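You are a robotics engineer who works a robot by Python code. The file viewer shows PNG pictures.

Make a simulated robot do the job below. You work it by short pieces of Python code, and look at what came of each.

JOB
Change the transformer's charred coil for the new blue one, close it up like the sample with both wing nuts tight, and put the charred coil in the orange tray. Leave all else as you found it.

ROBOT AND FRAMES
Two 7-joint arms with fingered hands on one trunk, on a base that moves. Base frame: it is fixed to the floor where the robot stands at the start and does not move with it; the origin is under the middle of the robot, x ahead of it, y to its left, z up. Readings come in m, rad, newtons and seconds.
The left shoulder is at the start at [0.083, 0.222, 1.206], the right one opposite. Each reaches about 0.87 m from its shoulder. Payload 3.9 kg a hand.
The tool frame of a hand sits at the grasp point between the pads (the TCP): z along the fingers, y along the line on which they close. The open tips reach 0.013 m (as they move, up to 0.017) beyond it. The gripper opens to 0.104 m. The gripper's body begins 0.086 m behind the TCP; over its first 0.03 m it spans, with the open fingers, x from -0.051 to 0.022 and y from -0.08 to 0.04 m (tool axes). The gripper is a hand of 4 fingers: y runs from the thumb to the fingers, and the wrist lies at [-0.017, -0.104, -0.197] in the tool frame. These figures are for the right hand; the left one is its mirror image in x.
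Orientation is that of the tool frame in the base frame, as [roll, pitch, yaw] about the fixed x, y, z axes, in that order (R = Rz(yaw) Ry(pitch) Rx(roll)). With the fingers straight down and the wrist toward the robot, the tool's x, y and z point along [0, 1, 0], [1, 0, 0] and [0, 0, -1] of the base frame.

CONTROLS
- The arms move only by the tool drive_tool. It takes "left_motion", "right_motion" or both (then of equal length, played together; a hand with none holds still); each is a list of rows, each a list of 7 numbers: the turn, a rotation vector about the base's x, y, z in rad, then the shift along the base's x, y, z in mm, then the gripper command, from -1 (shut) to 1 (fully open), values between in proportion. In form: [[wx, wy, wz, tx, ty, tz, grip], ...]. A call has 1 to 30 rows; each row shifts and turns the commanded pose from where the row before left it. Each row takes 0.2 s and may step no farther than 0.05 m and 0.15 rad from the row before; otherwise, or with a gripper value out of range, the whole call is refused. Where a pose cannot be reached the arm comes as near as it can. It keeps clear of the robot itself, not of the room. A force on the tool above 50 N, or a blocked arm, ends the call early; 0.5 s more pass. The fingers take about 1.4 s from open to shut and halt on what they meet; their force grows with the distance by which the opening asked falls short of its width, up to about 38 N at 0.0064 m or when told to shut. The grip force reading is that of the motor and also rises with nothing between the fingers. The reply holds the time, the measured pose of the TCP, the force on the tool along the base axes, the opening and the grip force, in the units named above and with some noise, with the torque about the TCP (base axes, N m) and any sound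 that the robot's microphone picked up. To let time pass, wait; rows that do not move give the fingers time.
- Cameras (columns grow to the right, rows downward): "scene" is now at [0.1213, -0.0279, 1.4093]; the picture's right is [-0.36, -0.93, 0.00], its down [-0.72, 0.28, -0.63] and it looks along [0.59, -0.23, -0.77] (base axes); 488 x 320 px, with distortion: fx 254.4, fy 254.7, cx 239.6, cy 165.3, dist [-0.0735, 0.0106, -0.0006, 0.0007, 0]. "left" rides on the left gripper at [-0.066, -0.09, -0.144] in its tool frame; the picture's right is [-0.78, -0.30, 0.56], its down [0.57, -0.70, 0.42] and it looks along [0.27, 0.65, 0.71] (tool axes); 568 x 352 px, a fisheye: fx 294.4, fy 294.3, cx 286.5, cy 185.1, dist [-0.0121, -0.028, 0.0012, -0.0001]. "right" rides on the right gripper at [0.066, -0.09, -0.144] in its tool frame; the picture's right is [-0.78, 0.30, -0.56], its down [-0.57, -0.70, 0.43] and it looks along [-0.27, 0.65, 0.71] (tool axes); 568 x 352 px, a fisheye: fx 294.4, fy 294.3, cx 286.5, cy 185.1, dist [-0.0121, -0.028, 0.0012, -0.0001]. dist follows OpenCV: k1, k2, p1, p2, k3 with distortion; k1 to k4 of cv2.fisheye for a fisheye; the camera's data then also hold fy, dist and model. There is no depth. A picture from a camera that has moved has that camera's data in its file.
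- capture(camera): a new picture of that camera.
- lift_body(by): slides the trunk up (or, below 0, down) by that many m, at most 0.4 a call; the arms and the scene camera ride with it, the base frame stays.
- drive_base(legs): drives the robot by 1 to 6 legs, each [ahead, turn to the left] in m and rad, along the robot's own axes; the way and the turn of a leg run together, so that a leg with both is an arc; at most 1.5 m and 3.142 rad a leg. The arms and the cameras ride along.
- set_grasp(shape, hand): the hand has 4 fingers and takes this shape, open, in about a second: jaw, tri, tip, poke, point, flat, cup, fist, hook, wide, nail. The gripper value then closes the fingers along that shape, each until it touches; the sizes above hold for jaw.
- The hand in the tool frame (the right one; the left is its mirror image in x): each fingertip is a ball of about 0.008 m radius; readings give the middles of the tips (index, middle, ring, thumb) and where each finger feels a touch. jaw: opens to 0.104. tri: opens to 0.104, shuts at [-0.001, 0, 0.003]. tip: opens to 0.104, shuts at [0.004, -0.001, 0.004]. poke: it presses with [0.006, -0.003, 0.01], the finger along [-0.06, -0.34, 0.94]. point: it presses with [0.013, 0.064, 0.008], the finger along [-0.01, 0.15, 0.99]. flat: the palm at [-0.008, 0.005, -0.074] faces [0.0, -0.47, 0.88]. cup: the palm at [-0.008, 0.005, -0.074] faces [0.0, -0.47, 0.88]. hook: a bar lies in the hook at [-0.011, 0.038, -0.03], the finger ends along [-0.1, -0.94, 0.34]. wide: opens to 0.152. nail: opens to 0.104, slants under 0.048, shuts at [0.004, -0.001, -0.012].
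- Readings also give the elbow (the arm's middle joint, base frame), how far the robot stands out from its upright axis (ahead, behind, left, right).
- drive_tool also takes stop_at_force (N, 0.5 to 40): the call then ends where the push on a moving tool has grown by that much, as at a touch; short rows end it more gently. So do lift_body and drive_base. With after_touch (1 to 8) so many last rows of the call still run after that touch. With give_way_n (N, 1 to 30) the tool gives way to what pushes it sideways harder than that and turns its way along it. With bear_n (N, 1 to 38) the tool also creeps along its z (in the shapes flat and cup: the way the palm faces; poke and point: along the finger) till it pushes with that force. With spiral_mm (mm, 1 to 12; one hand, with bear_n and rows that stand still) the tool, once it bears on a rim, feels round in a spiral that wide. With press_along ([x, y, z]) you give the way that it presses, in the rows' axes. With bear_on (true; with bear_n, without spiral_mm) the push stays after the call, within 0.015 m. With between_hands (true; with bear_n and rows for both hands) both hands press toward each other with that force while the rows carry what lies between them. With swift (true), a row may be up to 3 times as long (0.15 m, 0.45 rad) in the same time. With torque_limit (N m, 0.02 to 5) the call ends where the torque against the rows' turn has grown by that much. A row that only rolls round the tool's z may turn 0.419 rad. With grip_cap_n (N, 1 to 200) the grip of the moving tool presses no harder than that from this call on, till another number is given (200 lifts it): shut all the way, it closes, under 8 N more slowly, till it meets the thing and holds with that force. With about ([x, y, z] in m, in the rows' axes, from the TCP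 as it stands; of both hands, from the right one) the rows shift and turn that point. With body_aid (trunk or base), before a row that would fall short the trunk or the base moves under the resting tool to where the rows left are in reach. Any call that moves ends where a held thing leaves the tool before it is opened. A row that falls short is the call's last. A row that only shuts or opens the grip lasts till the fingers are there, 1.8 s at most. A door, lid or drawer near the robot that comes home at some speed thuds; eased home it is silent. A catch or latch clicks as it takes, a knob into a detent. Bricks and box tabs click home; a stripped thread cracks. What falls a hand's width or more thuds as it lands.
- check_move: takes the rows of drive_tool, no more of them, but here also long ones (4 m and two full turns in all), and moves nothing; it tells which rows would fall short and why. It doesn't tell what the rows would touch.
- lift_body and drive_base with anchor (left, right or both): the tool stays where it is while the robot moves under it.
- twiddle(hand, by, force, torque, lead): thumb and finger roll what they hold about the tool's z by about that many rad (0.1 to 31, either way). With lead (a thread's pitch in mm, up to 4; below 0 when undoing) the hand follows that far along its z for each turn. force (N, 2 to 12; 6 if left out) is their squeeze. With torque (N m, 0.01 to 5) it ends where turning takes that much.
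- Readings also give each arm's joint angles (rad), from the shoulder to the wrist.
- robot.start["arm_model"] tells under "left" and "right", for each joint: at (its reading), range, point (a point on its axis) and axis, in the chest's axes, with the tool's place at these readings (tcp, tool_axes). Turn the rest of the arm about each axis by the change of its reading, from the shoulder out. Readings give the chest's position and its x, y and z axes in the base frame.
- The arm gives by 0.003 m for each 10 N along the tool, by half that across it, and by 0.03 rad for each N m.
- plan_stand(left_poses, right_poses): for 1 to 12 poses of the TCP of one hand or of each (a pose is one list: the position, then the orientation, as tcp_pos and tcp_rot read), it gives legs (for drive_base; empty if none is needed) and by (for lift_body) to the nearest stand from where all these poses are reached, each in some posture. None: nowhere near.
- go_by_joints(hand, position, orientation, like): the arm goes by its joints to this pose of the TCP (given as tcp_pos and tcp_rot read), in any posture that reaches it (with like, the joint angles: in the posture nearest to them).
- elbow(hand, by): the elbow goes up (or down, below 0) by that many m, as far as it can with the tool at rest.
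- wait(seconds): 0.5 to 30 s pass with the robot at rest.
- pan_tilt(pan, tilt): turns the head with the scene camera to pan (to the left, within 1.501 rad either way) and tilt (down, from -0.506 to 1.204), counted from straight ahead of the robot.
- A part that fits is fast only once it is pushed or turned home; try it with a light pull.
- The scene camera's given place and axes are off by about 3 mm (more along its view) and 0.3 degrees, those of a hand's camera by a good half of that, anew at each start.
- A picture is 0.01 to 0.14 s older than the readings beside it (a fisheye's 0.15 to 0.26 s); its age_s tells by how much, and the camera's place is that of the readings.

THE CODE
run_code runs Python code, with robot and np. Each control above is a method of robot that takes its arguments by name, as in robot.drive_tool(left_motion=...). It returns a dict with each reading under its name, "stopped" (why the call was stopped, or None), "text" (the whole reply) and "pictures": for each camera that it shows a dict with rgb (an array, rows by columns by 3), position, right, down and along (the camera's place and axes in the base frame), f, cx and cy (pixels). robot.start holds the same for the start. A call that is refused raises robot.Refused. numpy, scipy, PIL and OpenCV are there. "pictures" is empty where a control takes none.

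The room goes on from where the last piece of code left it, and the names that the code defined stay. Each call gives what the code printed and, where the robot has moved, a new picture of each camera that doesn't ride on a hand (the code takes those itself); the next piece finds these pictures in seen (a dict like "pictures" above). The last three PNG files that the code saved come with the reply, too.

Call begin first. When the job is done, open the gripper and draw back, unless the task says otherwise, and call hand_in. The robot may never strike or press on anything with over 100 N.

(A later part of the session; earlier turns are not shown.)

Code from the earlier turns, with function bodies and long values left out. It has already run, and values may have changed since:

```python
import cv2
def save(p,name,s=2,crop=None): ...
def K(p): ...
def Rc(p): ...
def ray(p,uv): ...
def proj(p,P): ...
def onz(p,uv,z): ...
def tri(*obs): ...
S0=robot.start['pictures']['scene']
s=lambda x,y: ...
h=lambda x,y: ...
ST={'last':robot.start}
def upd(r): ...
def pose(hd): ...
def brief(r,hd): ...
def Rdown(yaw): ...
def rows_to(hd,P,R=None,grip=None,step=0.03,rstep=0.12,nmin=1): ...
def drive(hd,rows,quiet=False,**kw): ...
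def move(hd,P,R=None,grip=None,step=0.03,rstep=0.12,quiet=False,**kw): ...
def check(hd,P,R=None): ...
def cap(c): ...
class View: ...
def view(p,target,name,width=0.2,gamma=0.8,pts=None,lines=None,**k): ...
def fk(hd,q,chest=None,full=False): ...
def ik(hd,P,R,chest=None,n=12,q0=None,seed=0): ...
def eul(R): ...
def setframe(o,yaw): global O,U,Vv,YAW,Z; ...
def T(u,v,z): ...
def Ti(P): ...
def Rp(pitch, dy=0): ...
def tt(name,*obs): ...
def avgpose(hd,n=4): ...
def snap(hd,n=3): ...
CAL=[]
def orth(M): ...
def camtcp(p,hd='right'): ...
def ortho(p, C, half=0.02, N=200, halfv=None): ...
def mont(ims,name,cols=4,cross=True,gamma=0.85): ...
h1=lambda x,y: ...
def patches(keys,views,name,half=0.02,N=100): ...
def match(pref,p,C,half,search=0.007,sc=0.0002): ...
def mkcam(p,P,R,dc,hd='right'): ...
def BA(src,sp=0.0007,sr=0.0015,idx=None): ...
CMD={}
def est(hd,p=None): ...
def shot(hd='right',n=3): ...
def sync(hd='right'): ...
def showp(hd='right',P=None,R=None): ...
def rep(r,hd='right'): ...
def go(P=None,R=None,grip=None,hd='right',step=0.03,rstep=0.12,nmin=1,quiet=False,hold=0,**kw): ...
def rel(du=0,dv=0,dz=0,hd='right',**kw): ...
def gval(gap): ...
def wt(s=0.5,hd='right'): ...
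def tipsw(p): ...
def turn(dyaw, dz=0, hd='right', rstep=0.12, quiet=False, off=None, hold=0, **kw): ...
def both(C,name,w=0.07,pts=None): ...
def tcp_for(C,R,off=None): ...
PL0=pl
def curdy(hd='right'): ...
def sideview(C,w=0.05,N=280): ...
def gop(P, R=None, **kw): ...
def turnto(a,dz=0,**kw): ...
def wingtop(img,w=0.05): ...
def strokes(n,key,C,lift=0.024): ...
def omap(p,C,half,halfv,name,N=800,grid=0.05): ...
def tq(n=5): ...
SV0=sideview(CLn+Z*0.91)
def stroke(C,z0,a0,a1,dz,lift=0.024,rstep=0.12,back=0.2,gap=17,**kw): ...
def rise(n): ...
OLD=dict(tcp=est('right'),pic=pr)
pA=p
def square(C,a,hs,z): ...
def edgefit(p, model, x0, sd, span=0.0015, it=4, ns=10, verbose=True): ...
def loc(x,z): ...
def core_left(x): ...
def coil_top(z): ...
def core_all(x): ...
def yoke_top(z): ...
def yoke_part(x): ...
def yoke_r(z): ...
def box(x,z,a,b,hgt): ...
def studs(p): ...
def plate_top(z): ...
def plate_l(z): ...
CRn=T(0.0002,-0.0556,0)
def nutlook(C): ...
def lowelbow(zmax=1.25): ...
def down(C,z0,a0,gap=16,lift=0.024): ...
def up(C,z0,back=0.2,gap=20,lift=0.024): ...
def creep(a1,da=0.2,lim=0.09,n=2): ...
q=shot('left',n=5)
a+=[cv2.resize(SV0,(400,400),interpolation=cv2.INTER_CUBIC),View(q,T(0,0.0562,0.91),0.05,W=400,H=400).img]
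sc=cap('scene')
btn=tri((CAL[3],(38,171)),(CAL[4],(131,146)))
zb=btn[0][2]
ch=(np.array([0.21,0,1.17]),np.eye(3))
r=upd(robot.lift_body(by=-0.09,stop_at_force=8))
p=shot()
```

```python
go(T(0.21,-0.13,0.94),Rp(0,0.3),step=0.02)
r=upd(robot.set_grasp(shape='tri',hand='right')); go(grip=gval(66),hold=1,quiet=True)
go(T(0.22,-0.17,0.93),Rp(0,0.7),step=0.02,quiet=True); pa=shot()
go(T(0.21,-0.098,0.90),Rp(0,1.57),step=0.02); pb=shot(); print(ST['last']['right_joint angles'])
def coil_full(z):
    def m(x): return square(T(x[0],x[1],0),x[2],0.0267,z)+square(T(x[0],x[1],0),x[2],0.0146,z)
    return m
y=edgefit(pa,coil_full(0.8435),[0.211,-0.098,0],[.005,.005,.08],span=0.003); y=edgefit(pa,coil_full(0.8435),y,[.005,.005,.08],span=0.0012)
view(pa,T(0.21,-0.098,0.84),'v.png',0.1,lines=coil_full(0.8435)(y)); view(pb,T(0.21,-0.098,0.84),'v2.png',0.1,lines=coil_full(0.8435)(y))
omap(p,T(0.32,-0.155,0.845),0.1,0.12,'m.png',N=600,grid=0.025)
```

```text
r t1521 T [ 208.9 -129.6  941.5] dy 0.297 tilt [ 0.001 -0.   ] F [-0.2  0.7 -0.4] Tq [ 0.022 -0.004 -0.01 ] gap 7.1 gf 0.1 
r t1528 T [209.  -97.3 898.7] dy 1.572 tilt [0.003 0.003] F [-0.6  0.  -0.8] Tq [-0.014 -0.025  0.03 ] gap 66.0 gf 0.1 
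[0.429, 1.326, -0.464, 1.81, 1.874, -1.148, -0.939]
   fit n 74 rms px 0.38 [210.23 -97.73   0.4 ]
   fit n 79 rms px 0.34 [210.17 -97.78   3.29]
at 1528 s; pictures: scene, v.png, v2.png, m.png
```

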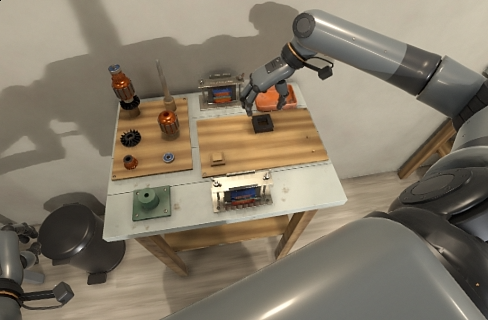

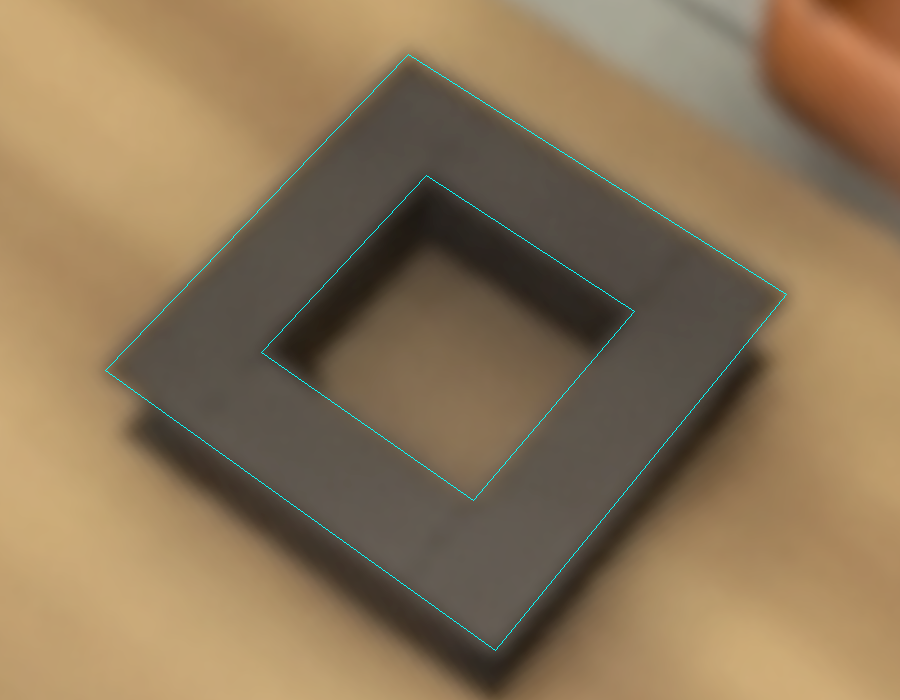

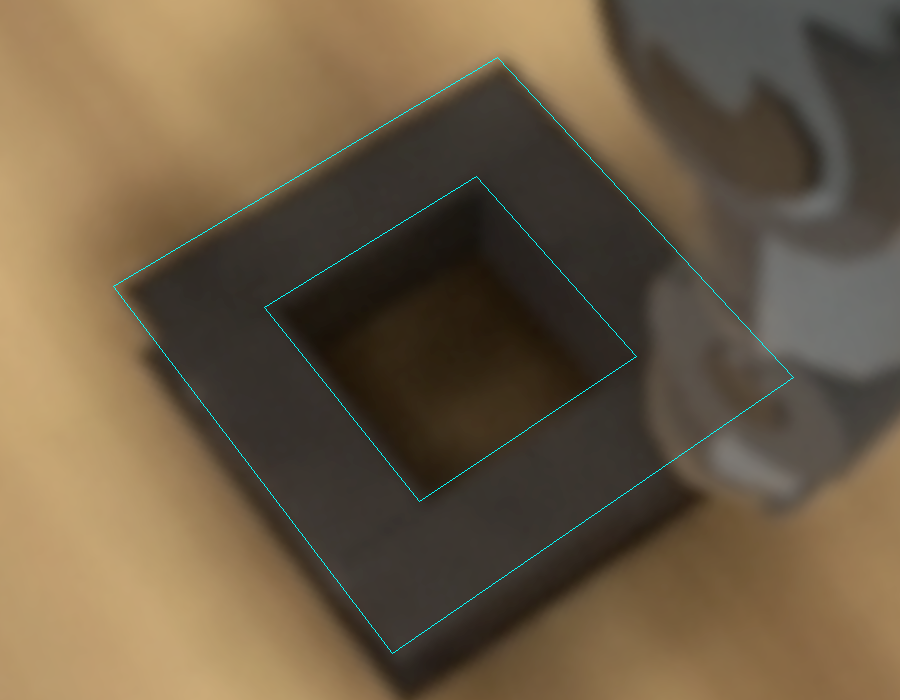

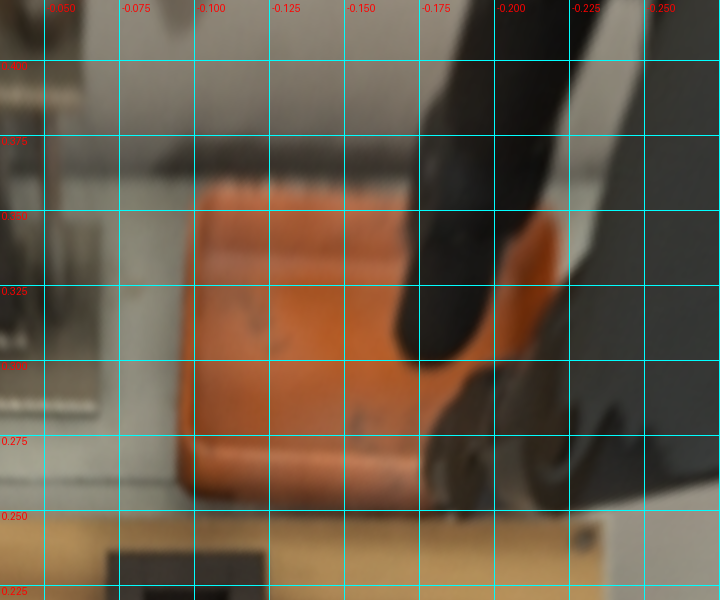

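```python
sync()
r=go(T(0.2102,-0.0978,0.8425),Rp(0,1.573),step=0.005,grip=gval(64),stop_at_force=3)
r=go(grip=-1,grip_cap_n=8,hold=4); wt(0.5)
r=rel(dz=6,step=0.002,stop_at_force=6); wt(0.5)
rel(dz=75,step=0.01)
go(T(0.27,-0.22,0.94),Rp(0,0.5),step=0.015,rstep=0.08); pc=shot()
omap(pc,T(0.32,-0.155,0.845),0.1,0.12,'m.png',N=600,grid=0.025); save(pc,'r.png')
omap(OLD['pic2'],T(0.32,-0.155,0.845),0.1,0.12,'m0.png',N=600,grid=0.025) if False else None
omap(pA,T(0.32,-0.155,0.845),0.1,0.12,'m2.png',N=600,grid=0.025)
```

```text
r t1531 T [210.3 -97.7 843.8] dy 1.571 tilt [ 0.    -0.004] F [ 0.8 -0.1 -0.5] Tq [-0.022  0.004 -0.03 ] gap 63.6 gf 0.1 
r t1533 T [210.3 -97.8 843.8] dy 1.572 tilt [ 0.002 -0.004] F [ 0.7  0.1 -0.1] Tq [-0.016 -0.015  0.   ] gap 49.2 gf 7.8 
   | right_mean force: [-0.04, 0.12, 0.11]
   | right_touch: [[0.0103, 0.0262, 0.0036], [-0.0112, 0.0276, 0.0032], -, [0.0003, -0.0274, 0.0026]]
r t1534 T [210.4 -98.1 843.9] dy 1.571 tilt [ 0.002 -0.005] F [-1.1  1.3 -0.3] Tq [-0.026 -0.018  0.01 ] gap 49.2 gf 7.7 
   | right_mean force: [-0.47, 0.27, -0.29]
   | right_touch: [[0.0094, 0.0271, 0.0041], [-0.012, 0.0274, 0.0036], -, [-0.0007, -0.0279, 0.0022]]
r t1534 T [209.9 -98.8 849.6] dy 1.571 tilt [ 0.001 -0.004] F [ 0.  -0.1 -1.7] Tq [ 0.015 -0.016  0.02 ] gap 49.2 gf 8.0 
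   | right_touch: [[0.0101, 0.0273, 0.004], [-0.0106, 0.0271, 0.0034], -, [-0.0002, -0.0263, 0.0024]]
r t1535 T [210.3 -98.7 850.4] dy 1.571 tilt [ 0.001 -0.004] F [-0.1 -0.6 -1.5] Tq [-0.015  0.016 -0.04 ] gap 49.2 gf 8.0 
   | right_mean force: [0.04, 0.44, -1.12]
   | right_touch: [[0.01, 0.0267, 0.0039], [-0.0109, 0.0272, 0.0039], -, [0.0006, -0.0273, 0.0032]]
r t1537 T [210.  -98.8 925.6] dy 1.571 tilt [-0.006 -0.004] F [-0.7  0.3 -2.2] Tq [0.023 0.028 0.03 ] gap 49.2 gf 8.2 
   | right_touch: [[0.0096, 0.0269, 0.0044], [-0.0106, 0.0271, 0.004], -, [-0.0003, -0.0264, 0.0037]]
r t1540 T [ 270. -221.  940.] dy 0.498 tilt [-0.007  0.001] F [ 0.4 -0.4 -0.5] Tq [-0.034  0.011  0.01 ] gap 49.2 gf 7.7 
   | right_touch: [[0.0098, 0.0271, 0.0049], [-0.0114, 0.0271, 0.0044], -, [-0.0001, -0.0262, 0.0033]]
at 1541 s; pictures: scene, m.png, r.png, m2.png
```

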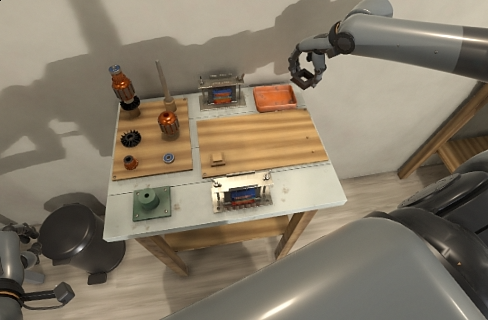

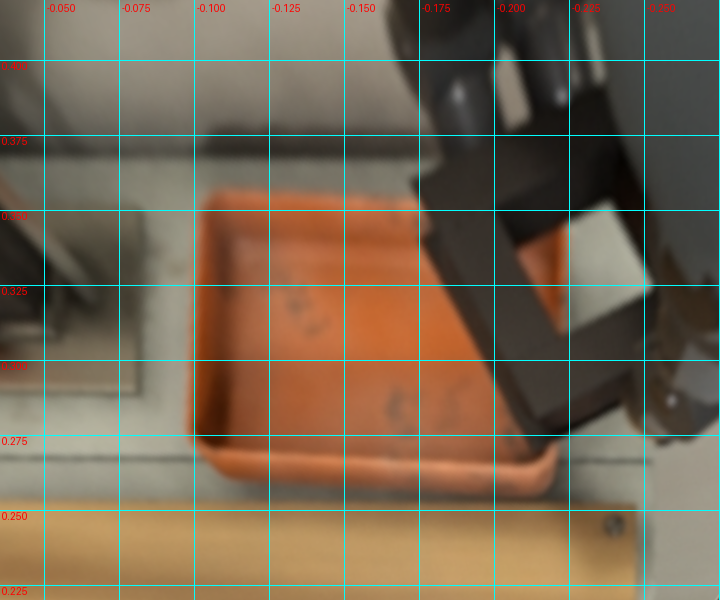

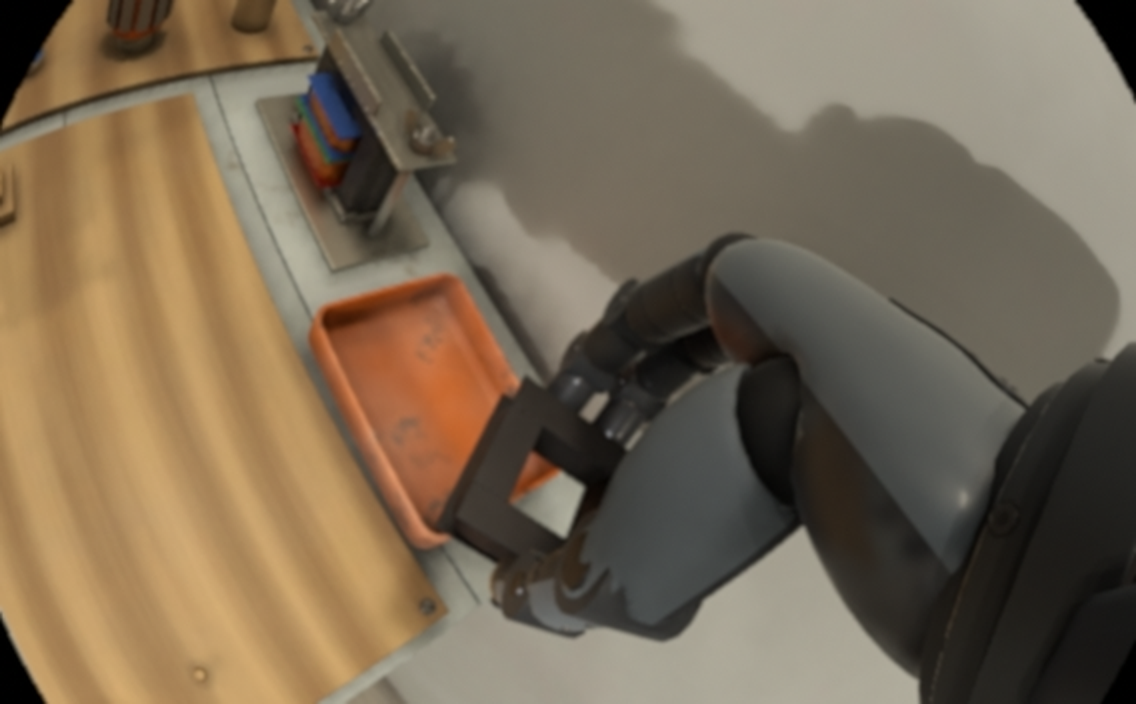

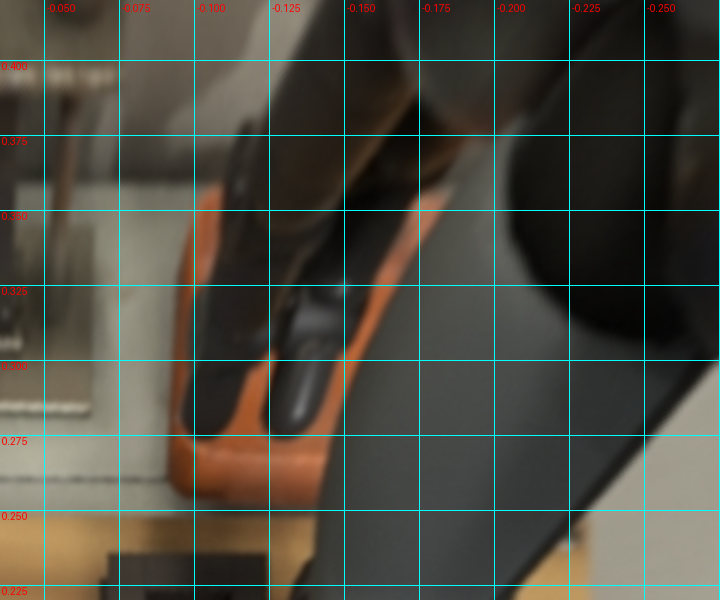

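```python
go(T(0.27,-0.17,0.93),Rp(0,1.38),step=0.015,rstep=0.08,quiet=True)
check('right',T(0.310,-0.161,0.838),Rp(0,1.38))
r=go(T(0.310,-0.161,0.90),step=0.006,stop_at_force=4)
if not r['stopped']: r=go(T(0.310,-0.161,0.868),step=0.006,stop_at_force=3)
p=shot(); save(p,'r.png')
```

```text
every row is in reach
right fingertips at the last pose, as now bent (base frame): [[0.82, -0.365, 0.834], [0.839, -0.375, 0.834], [0.84, -0.415, 0.903], [0.799, -0.428, 0.836]]
r t1546 T [ 310.  -162.1  901.6] dy 1.380 tilt [-0.007  0.001] F [-0.1  0.2 -2. ] Tq [ 0.006 -0.019  0.01 ] gap 48.7 gf 8.4 
   | right_touch: [[0.0101, 0.0261, 0.0038], [-0.011, 0.0275, 0.0044], -, [0.0, -0.0276, 0.0036]]
r t1548 T [ 311.1 -162.8  870. ] dy 1.379 tilt [-0.006  0.   ] F [-0.5  0.6 -1. ] Tq [ 0.    0.   -0.05] gap 48.9 gf 7.9 
   | right_touch: [[0.0101, 0.0264, 0.0042], [-0.0106, 0.0251, 0.0042], -, [0.0007, -0.0283, 0.003]]
at 1548 s; pictures: scene, r.png
```

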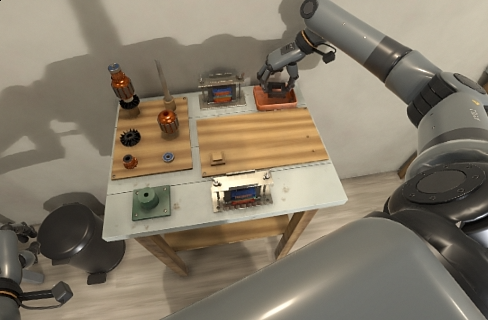

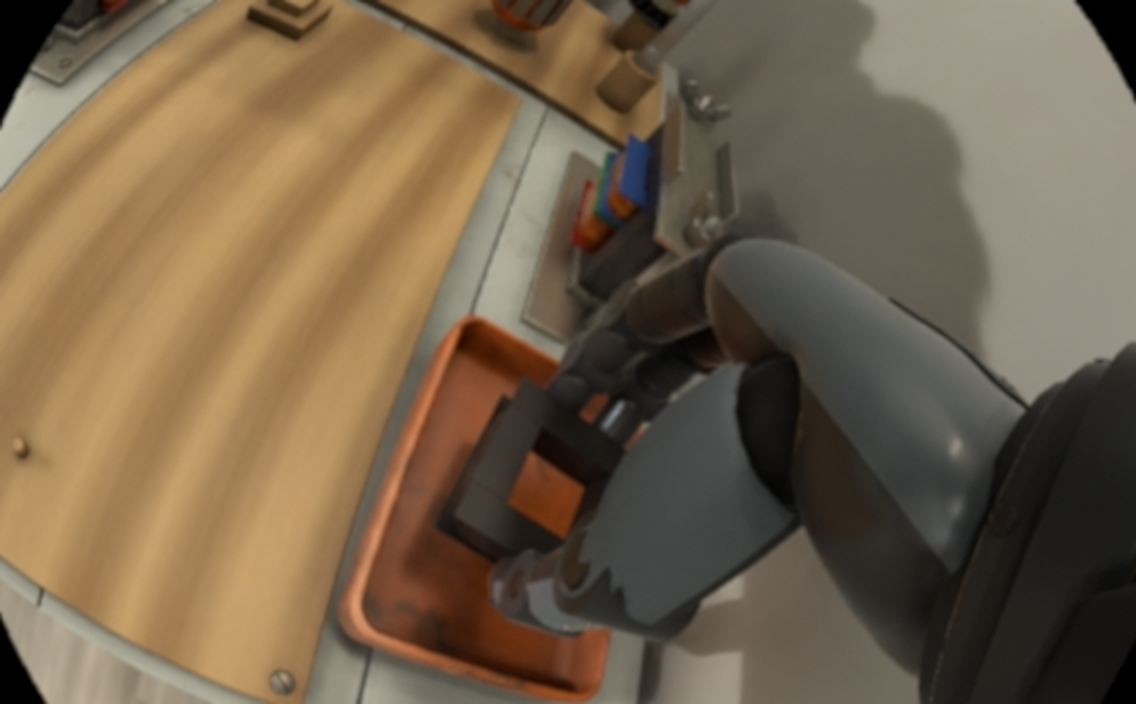

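```python
r=rel(dz=-20,step=0.003,stop_at_force=3)
if not r['stopped']: r=rel(dz=-16,step=0.001,stop_at_force=3)
wt(0.5)
z=Ti(CMD['right'][0])[2]
if z<0.843:
    go(grip=gval(59),hold=2)
    gop(CMD['right'][0]+Z*0.07,step=0.008)
    go(T(0.25,-0.22,0.95),Rp(0,0.3),step=0.015,quiet=True,grip_cap_n=200)
    p=shot(); view(p,T(0.31,-0.16,0.835),'v.png',0.18); omap(p,T(0.32,-0.155,0.845),0.1,0.12,'m.png',N=600,grid=0.025)
```

```text
r t1550 T [ 310.3 -162.5  849.7] dy 1.379 tilt [-0.007  0.002] F [ 0.2 -0.4 -1.7] Tq [-0.01  -0.003  0.   ] gap 48.7 gf 7.8 
   | right_touch: [[0.0098, 0.0258, 0.0037], [-0.0111, 0.0256, 0.0038], -, [-0.0002, -0.0283, 0.0027]]
r t1553 T [ 311.2 -161.4  840. ] dy 1.380 tilt [-0.007  0.   ] F [-0.4 -0.1  1.3] Tq [-0.044  0.008 -0.01 ] gap 48.7 gf 8.7 STOP: stopped in row 13 (right hand): the force on the tool changed by as much as was asked; the commanded pose now lies on the row's line, as far along as the tool got
   | right_touch: [[0.0099, 0.026, 0.0048], [-0.0112, 0.0256, 0.0044], -, [-0.0001, -0.0278, 0.0024]]
   | stopped in row 13 (right hand): the force on the tool changed by as much as was asked; the commanded pose now lies on the row's line, as far along as the tool got
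r t1554 T [ 311.2 -161.4  840. ] dy 1.380 tilt [-0.007  0.   ] F [-0.9  0.   0. ] Tq [-0.008  0.029  0.01 ] gap 48.7 gf 8.6 
   | right_mean force: [-0.03, 0.12, 0.1]
   | right_touch: [[0.0098, 0.0263, 0.0048], [-0.011, 0.0251, 0.0046], -, [0.0005, -0.028, 0.0037]]
r t1555 T [ 311.2 -161.2  839.5] dy 1.379 tilt [-0.007  0.001] F [-0.1 -0.5  0.6] Tq [0.001 0.032 0.01 ] gap 60.0 gf 0.0 
   | right_mean force: [-0.08, 0.05, 0.4]
r t1558 T [ 311.3 -161.9  910.4] dy 1.380 tilt [-0.006 -0.   ] F [-0.1 -0.1  0.3] Tq [-0.037  0.021  0.03 ] gap 60.0 gf 0.0
at 1561 s; pictures: scene, v.png, m.png
```

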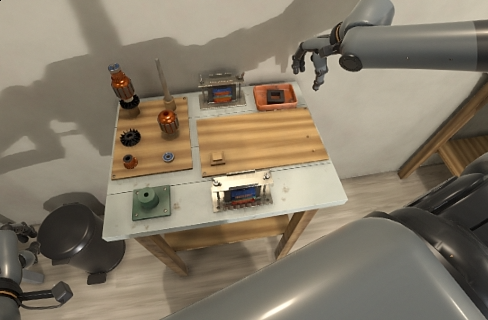

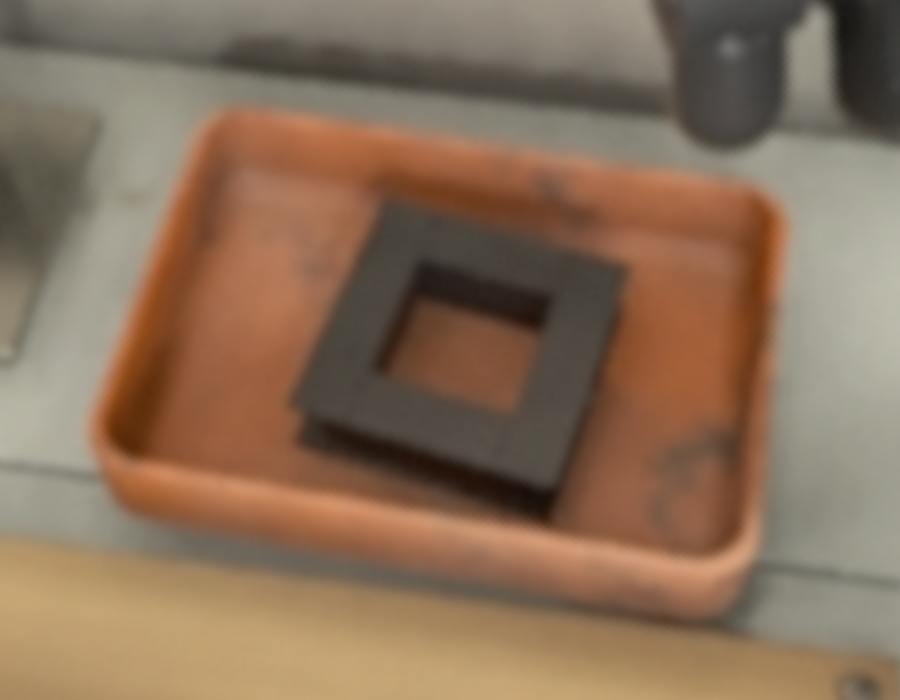

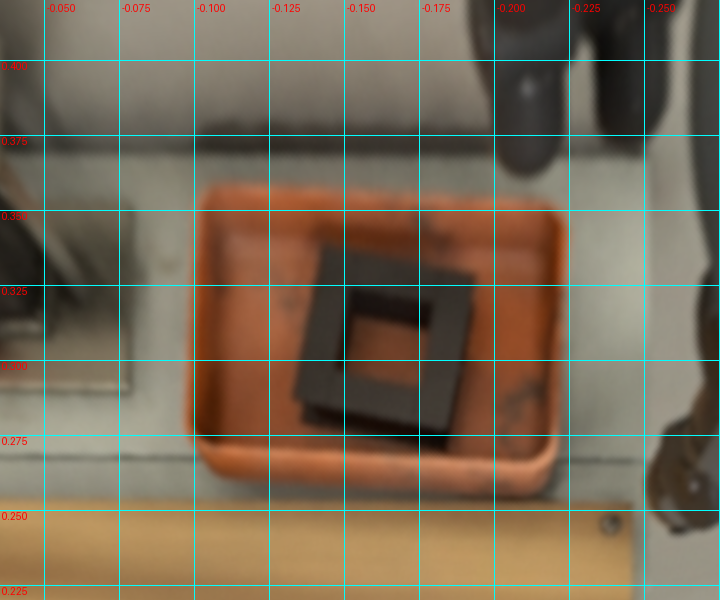

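```python
go(T(0.22,-0.27,1.0),Rp(0,0.1),step=0.025,quiet=True)
r=upd(robot.lift_body(by=0.09)); 
r=upd(robot.drive_base(legs=[[-0.21,0.0]])); print(r['robot x, y, heading'],r['stopped'])
sync(); sync('left')
go(T(-0.05,-0.32,1.09),Rp(0,0.2),step=0.025,quiet=True)
r=upd(robot.set_grasp(shape='jaw',hand='right')); go(grip=1.0,hold=1,quiet=True); go(grip=1.0,hd='left',hold=1,quiet=True)
r=upd(robot.lift_body(by=float(1.2021-ST['last']['chest position'][2]))); sync(); sync('left')
r=upd(robot.pan_tilt(pan=-0.372,tilt=0.885)); r=upd(robot.wait(seconds=2))
print(r['left_tcp_pos'],r['right_tcp_pos'],r['left_finger_gap'],r['right_finger_gap'])
sc=snap('right'); S1=cap('scene')
a=View(S0,T(0.15,0.04,0.85),0.68,W=760,H=520).img; b=View(S1,T(0.15,0.04,0.85),0.68,W=760,H=520).img
mont([a,b],'m.png',1,cross=False,gamma=1.0)
pr=shot(); view(pr,T(0,0,0.875),'v.png',0.2)
```

```text
[0.0068, -0.0006, -0.004] None
[0.4042, 0.2755, 0.9266] [0.4224, -0.4534, 1.0179] 0.1038 0.1038
at 1576 s; pictures: scene, m.png, v.png
```

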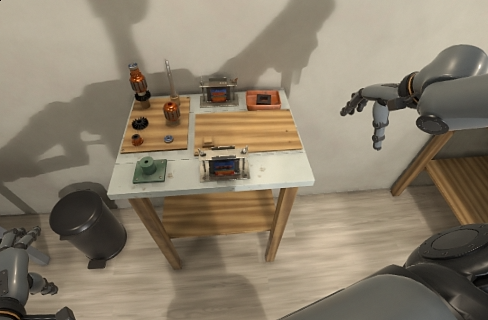

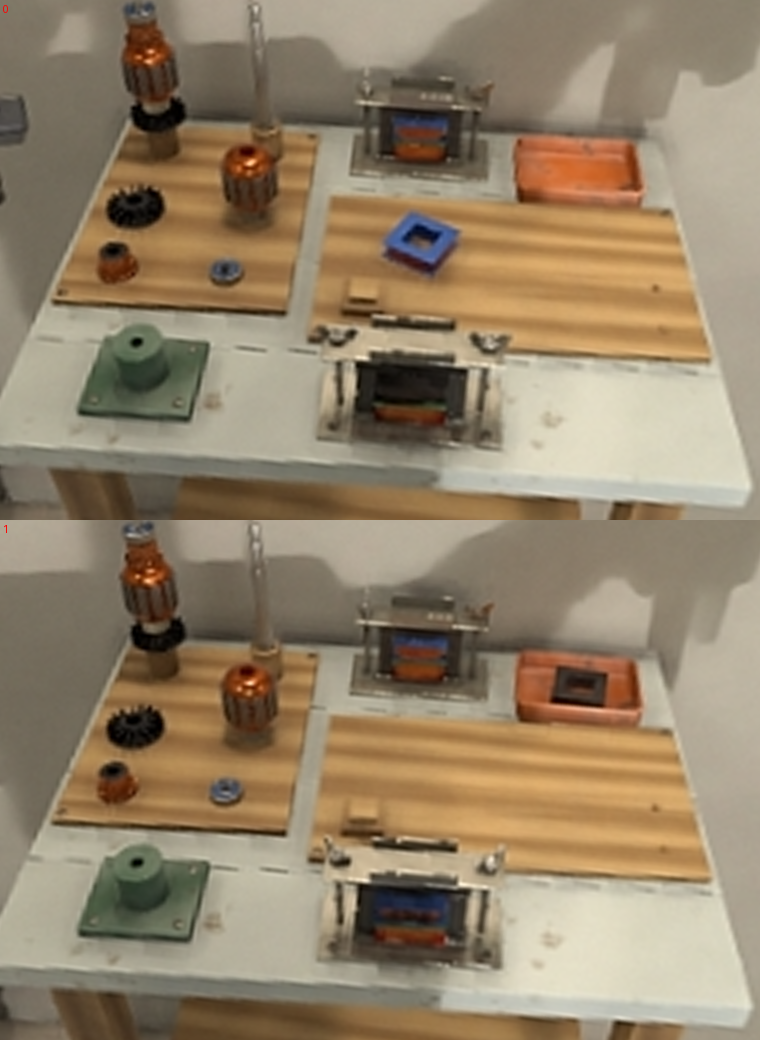

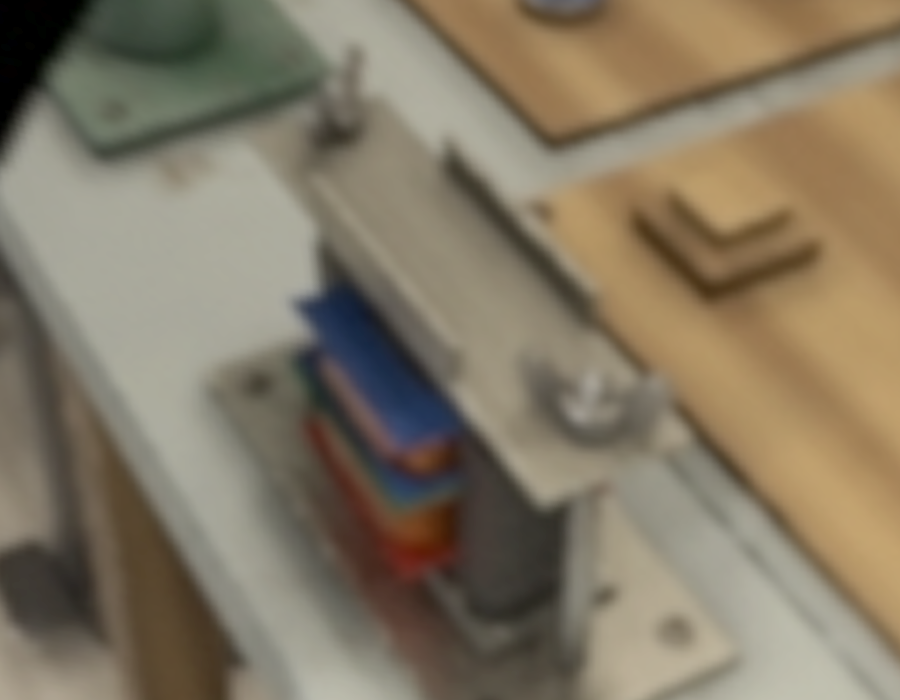

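Request:
hand_in()

```text
Handed in.
```

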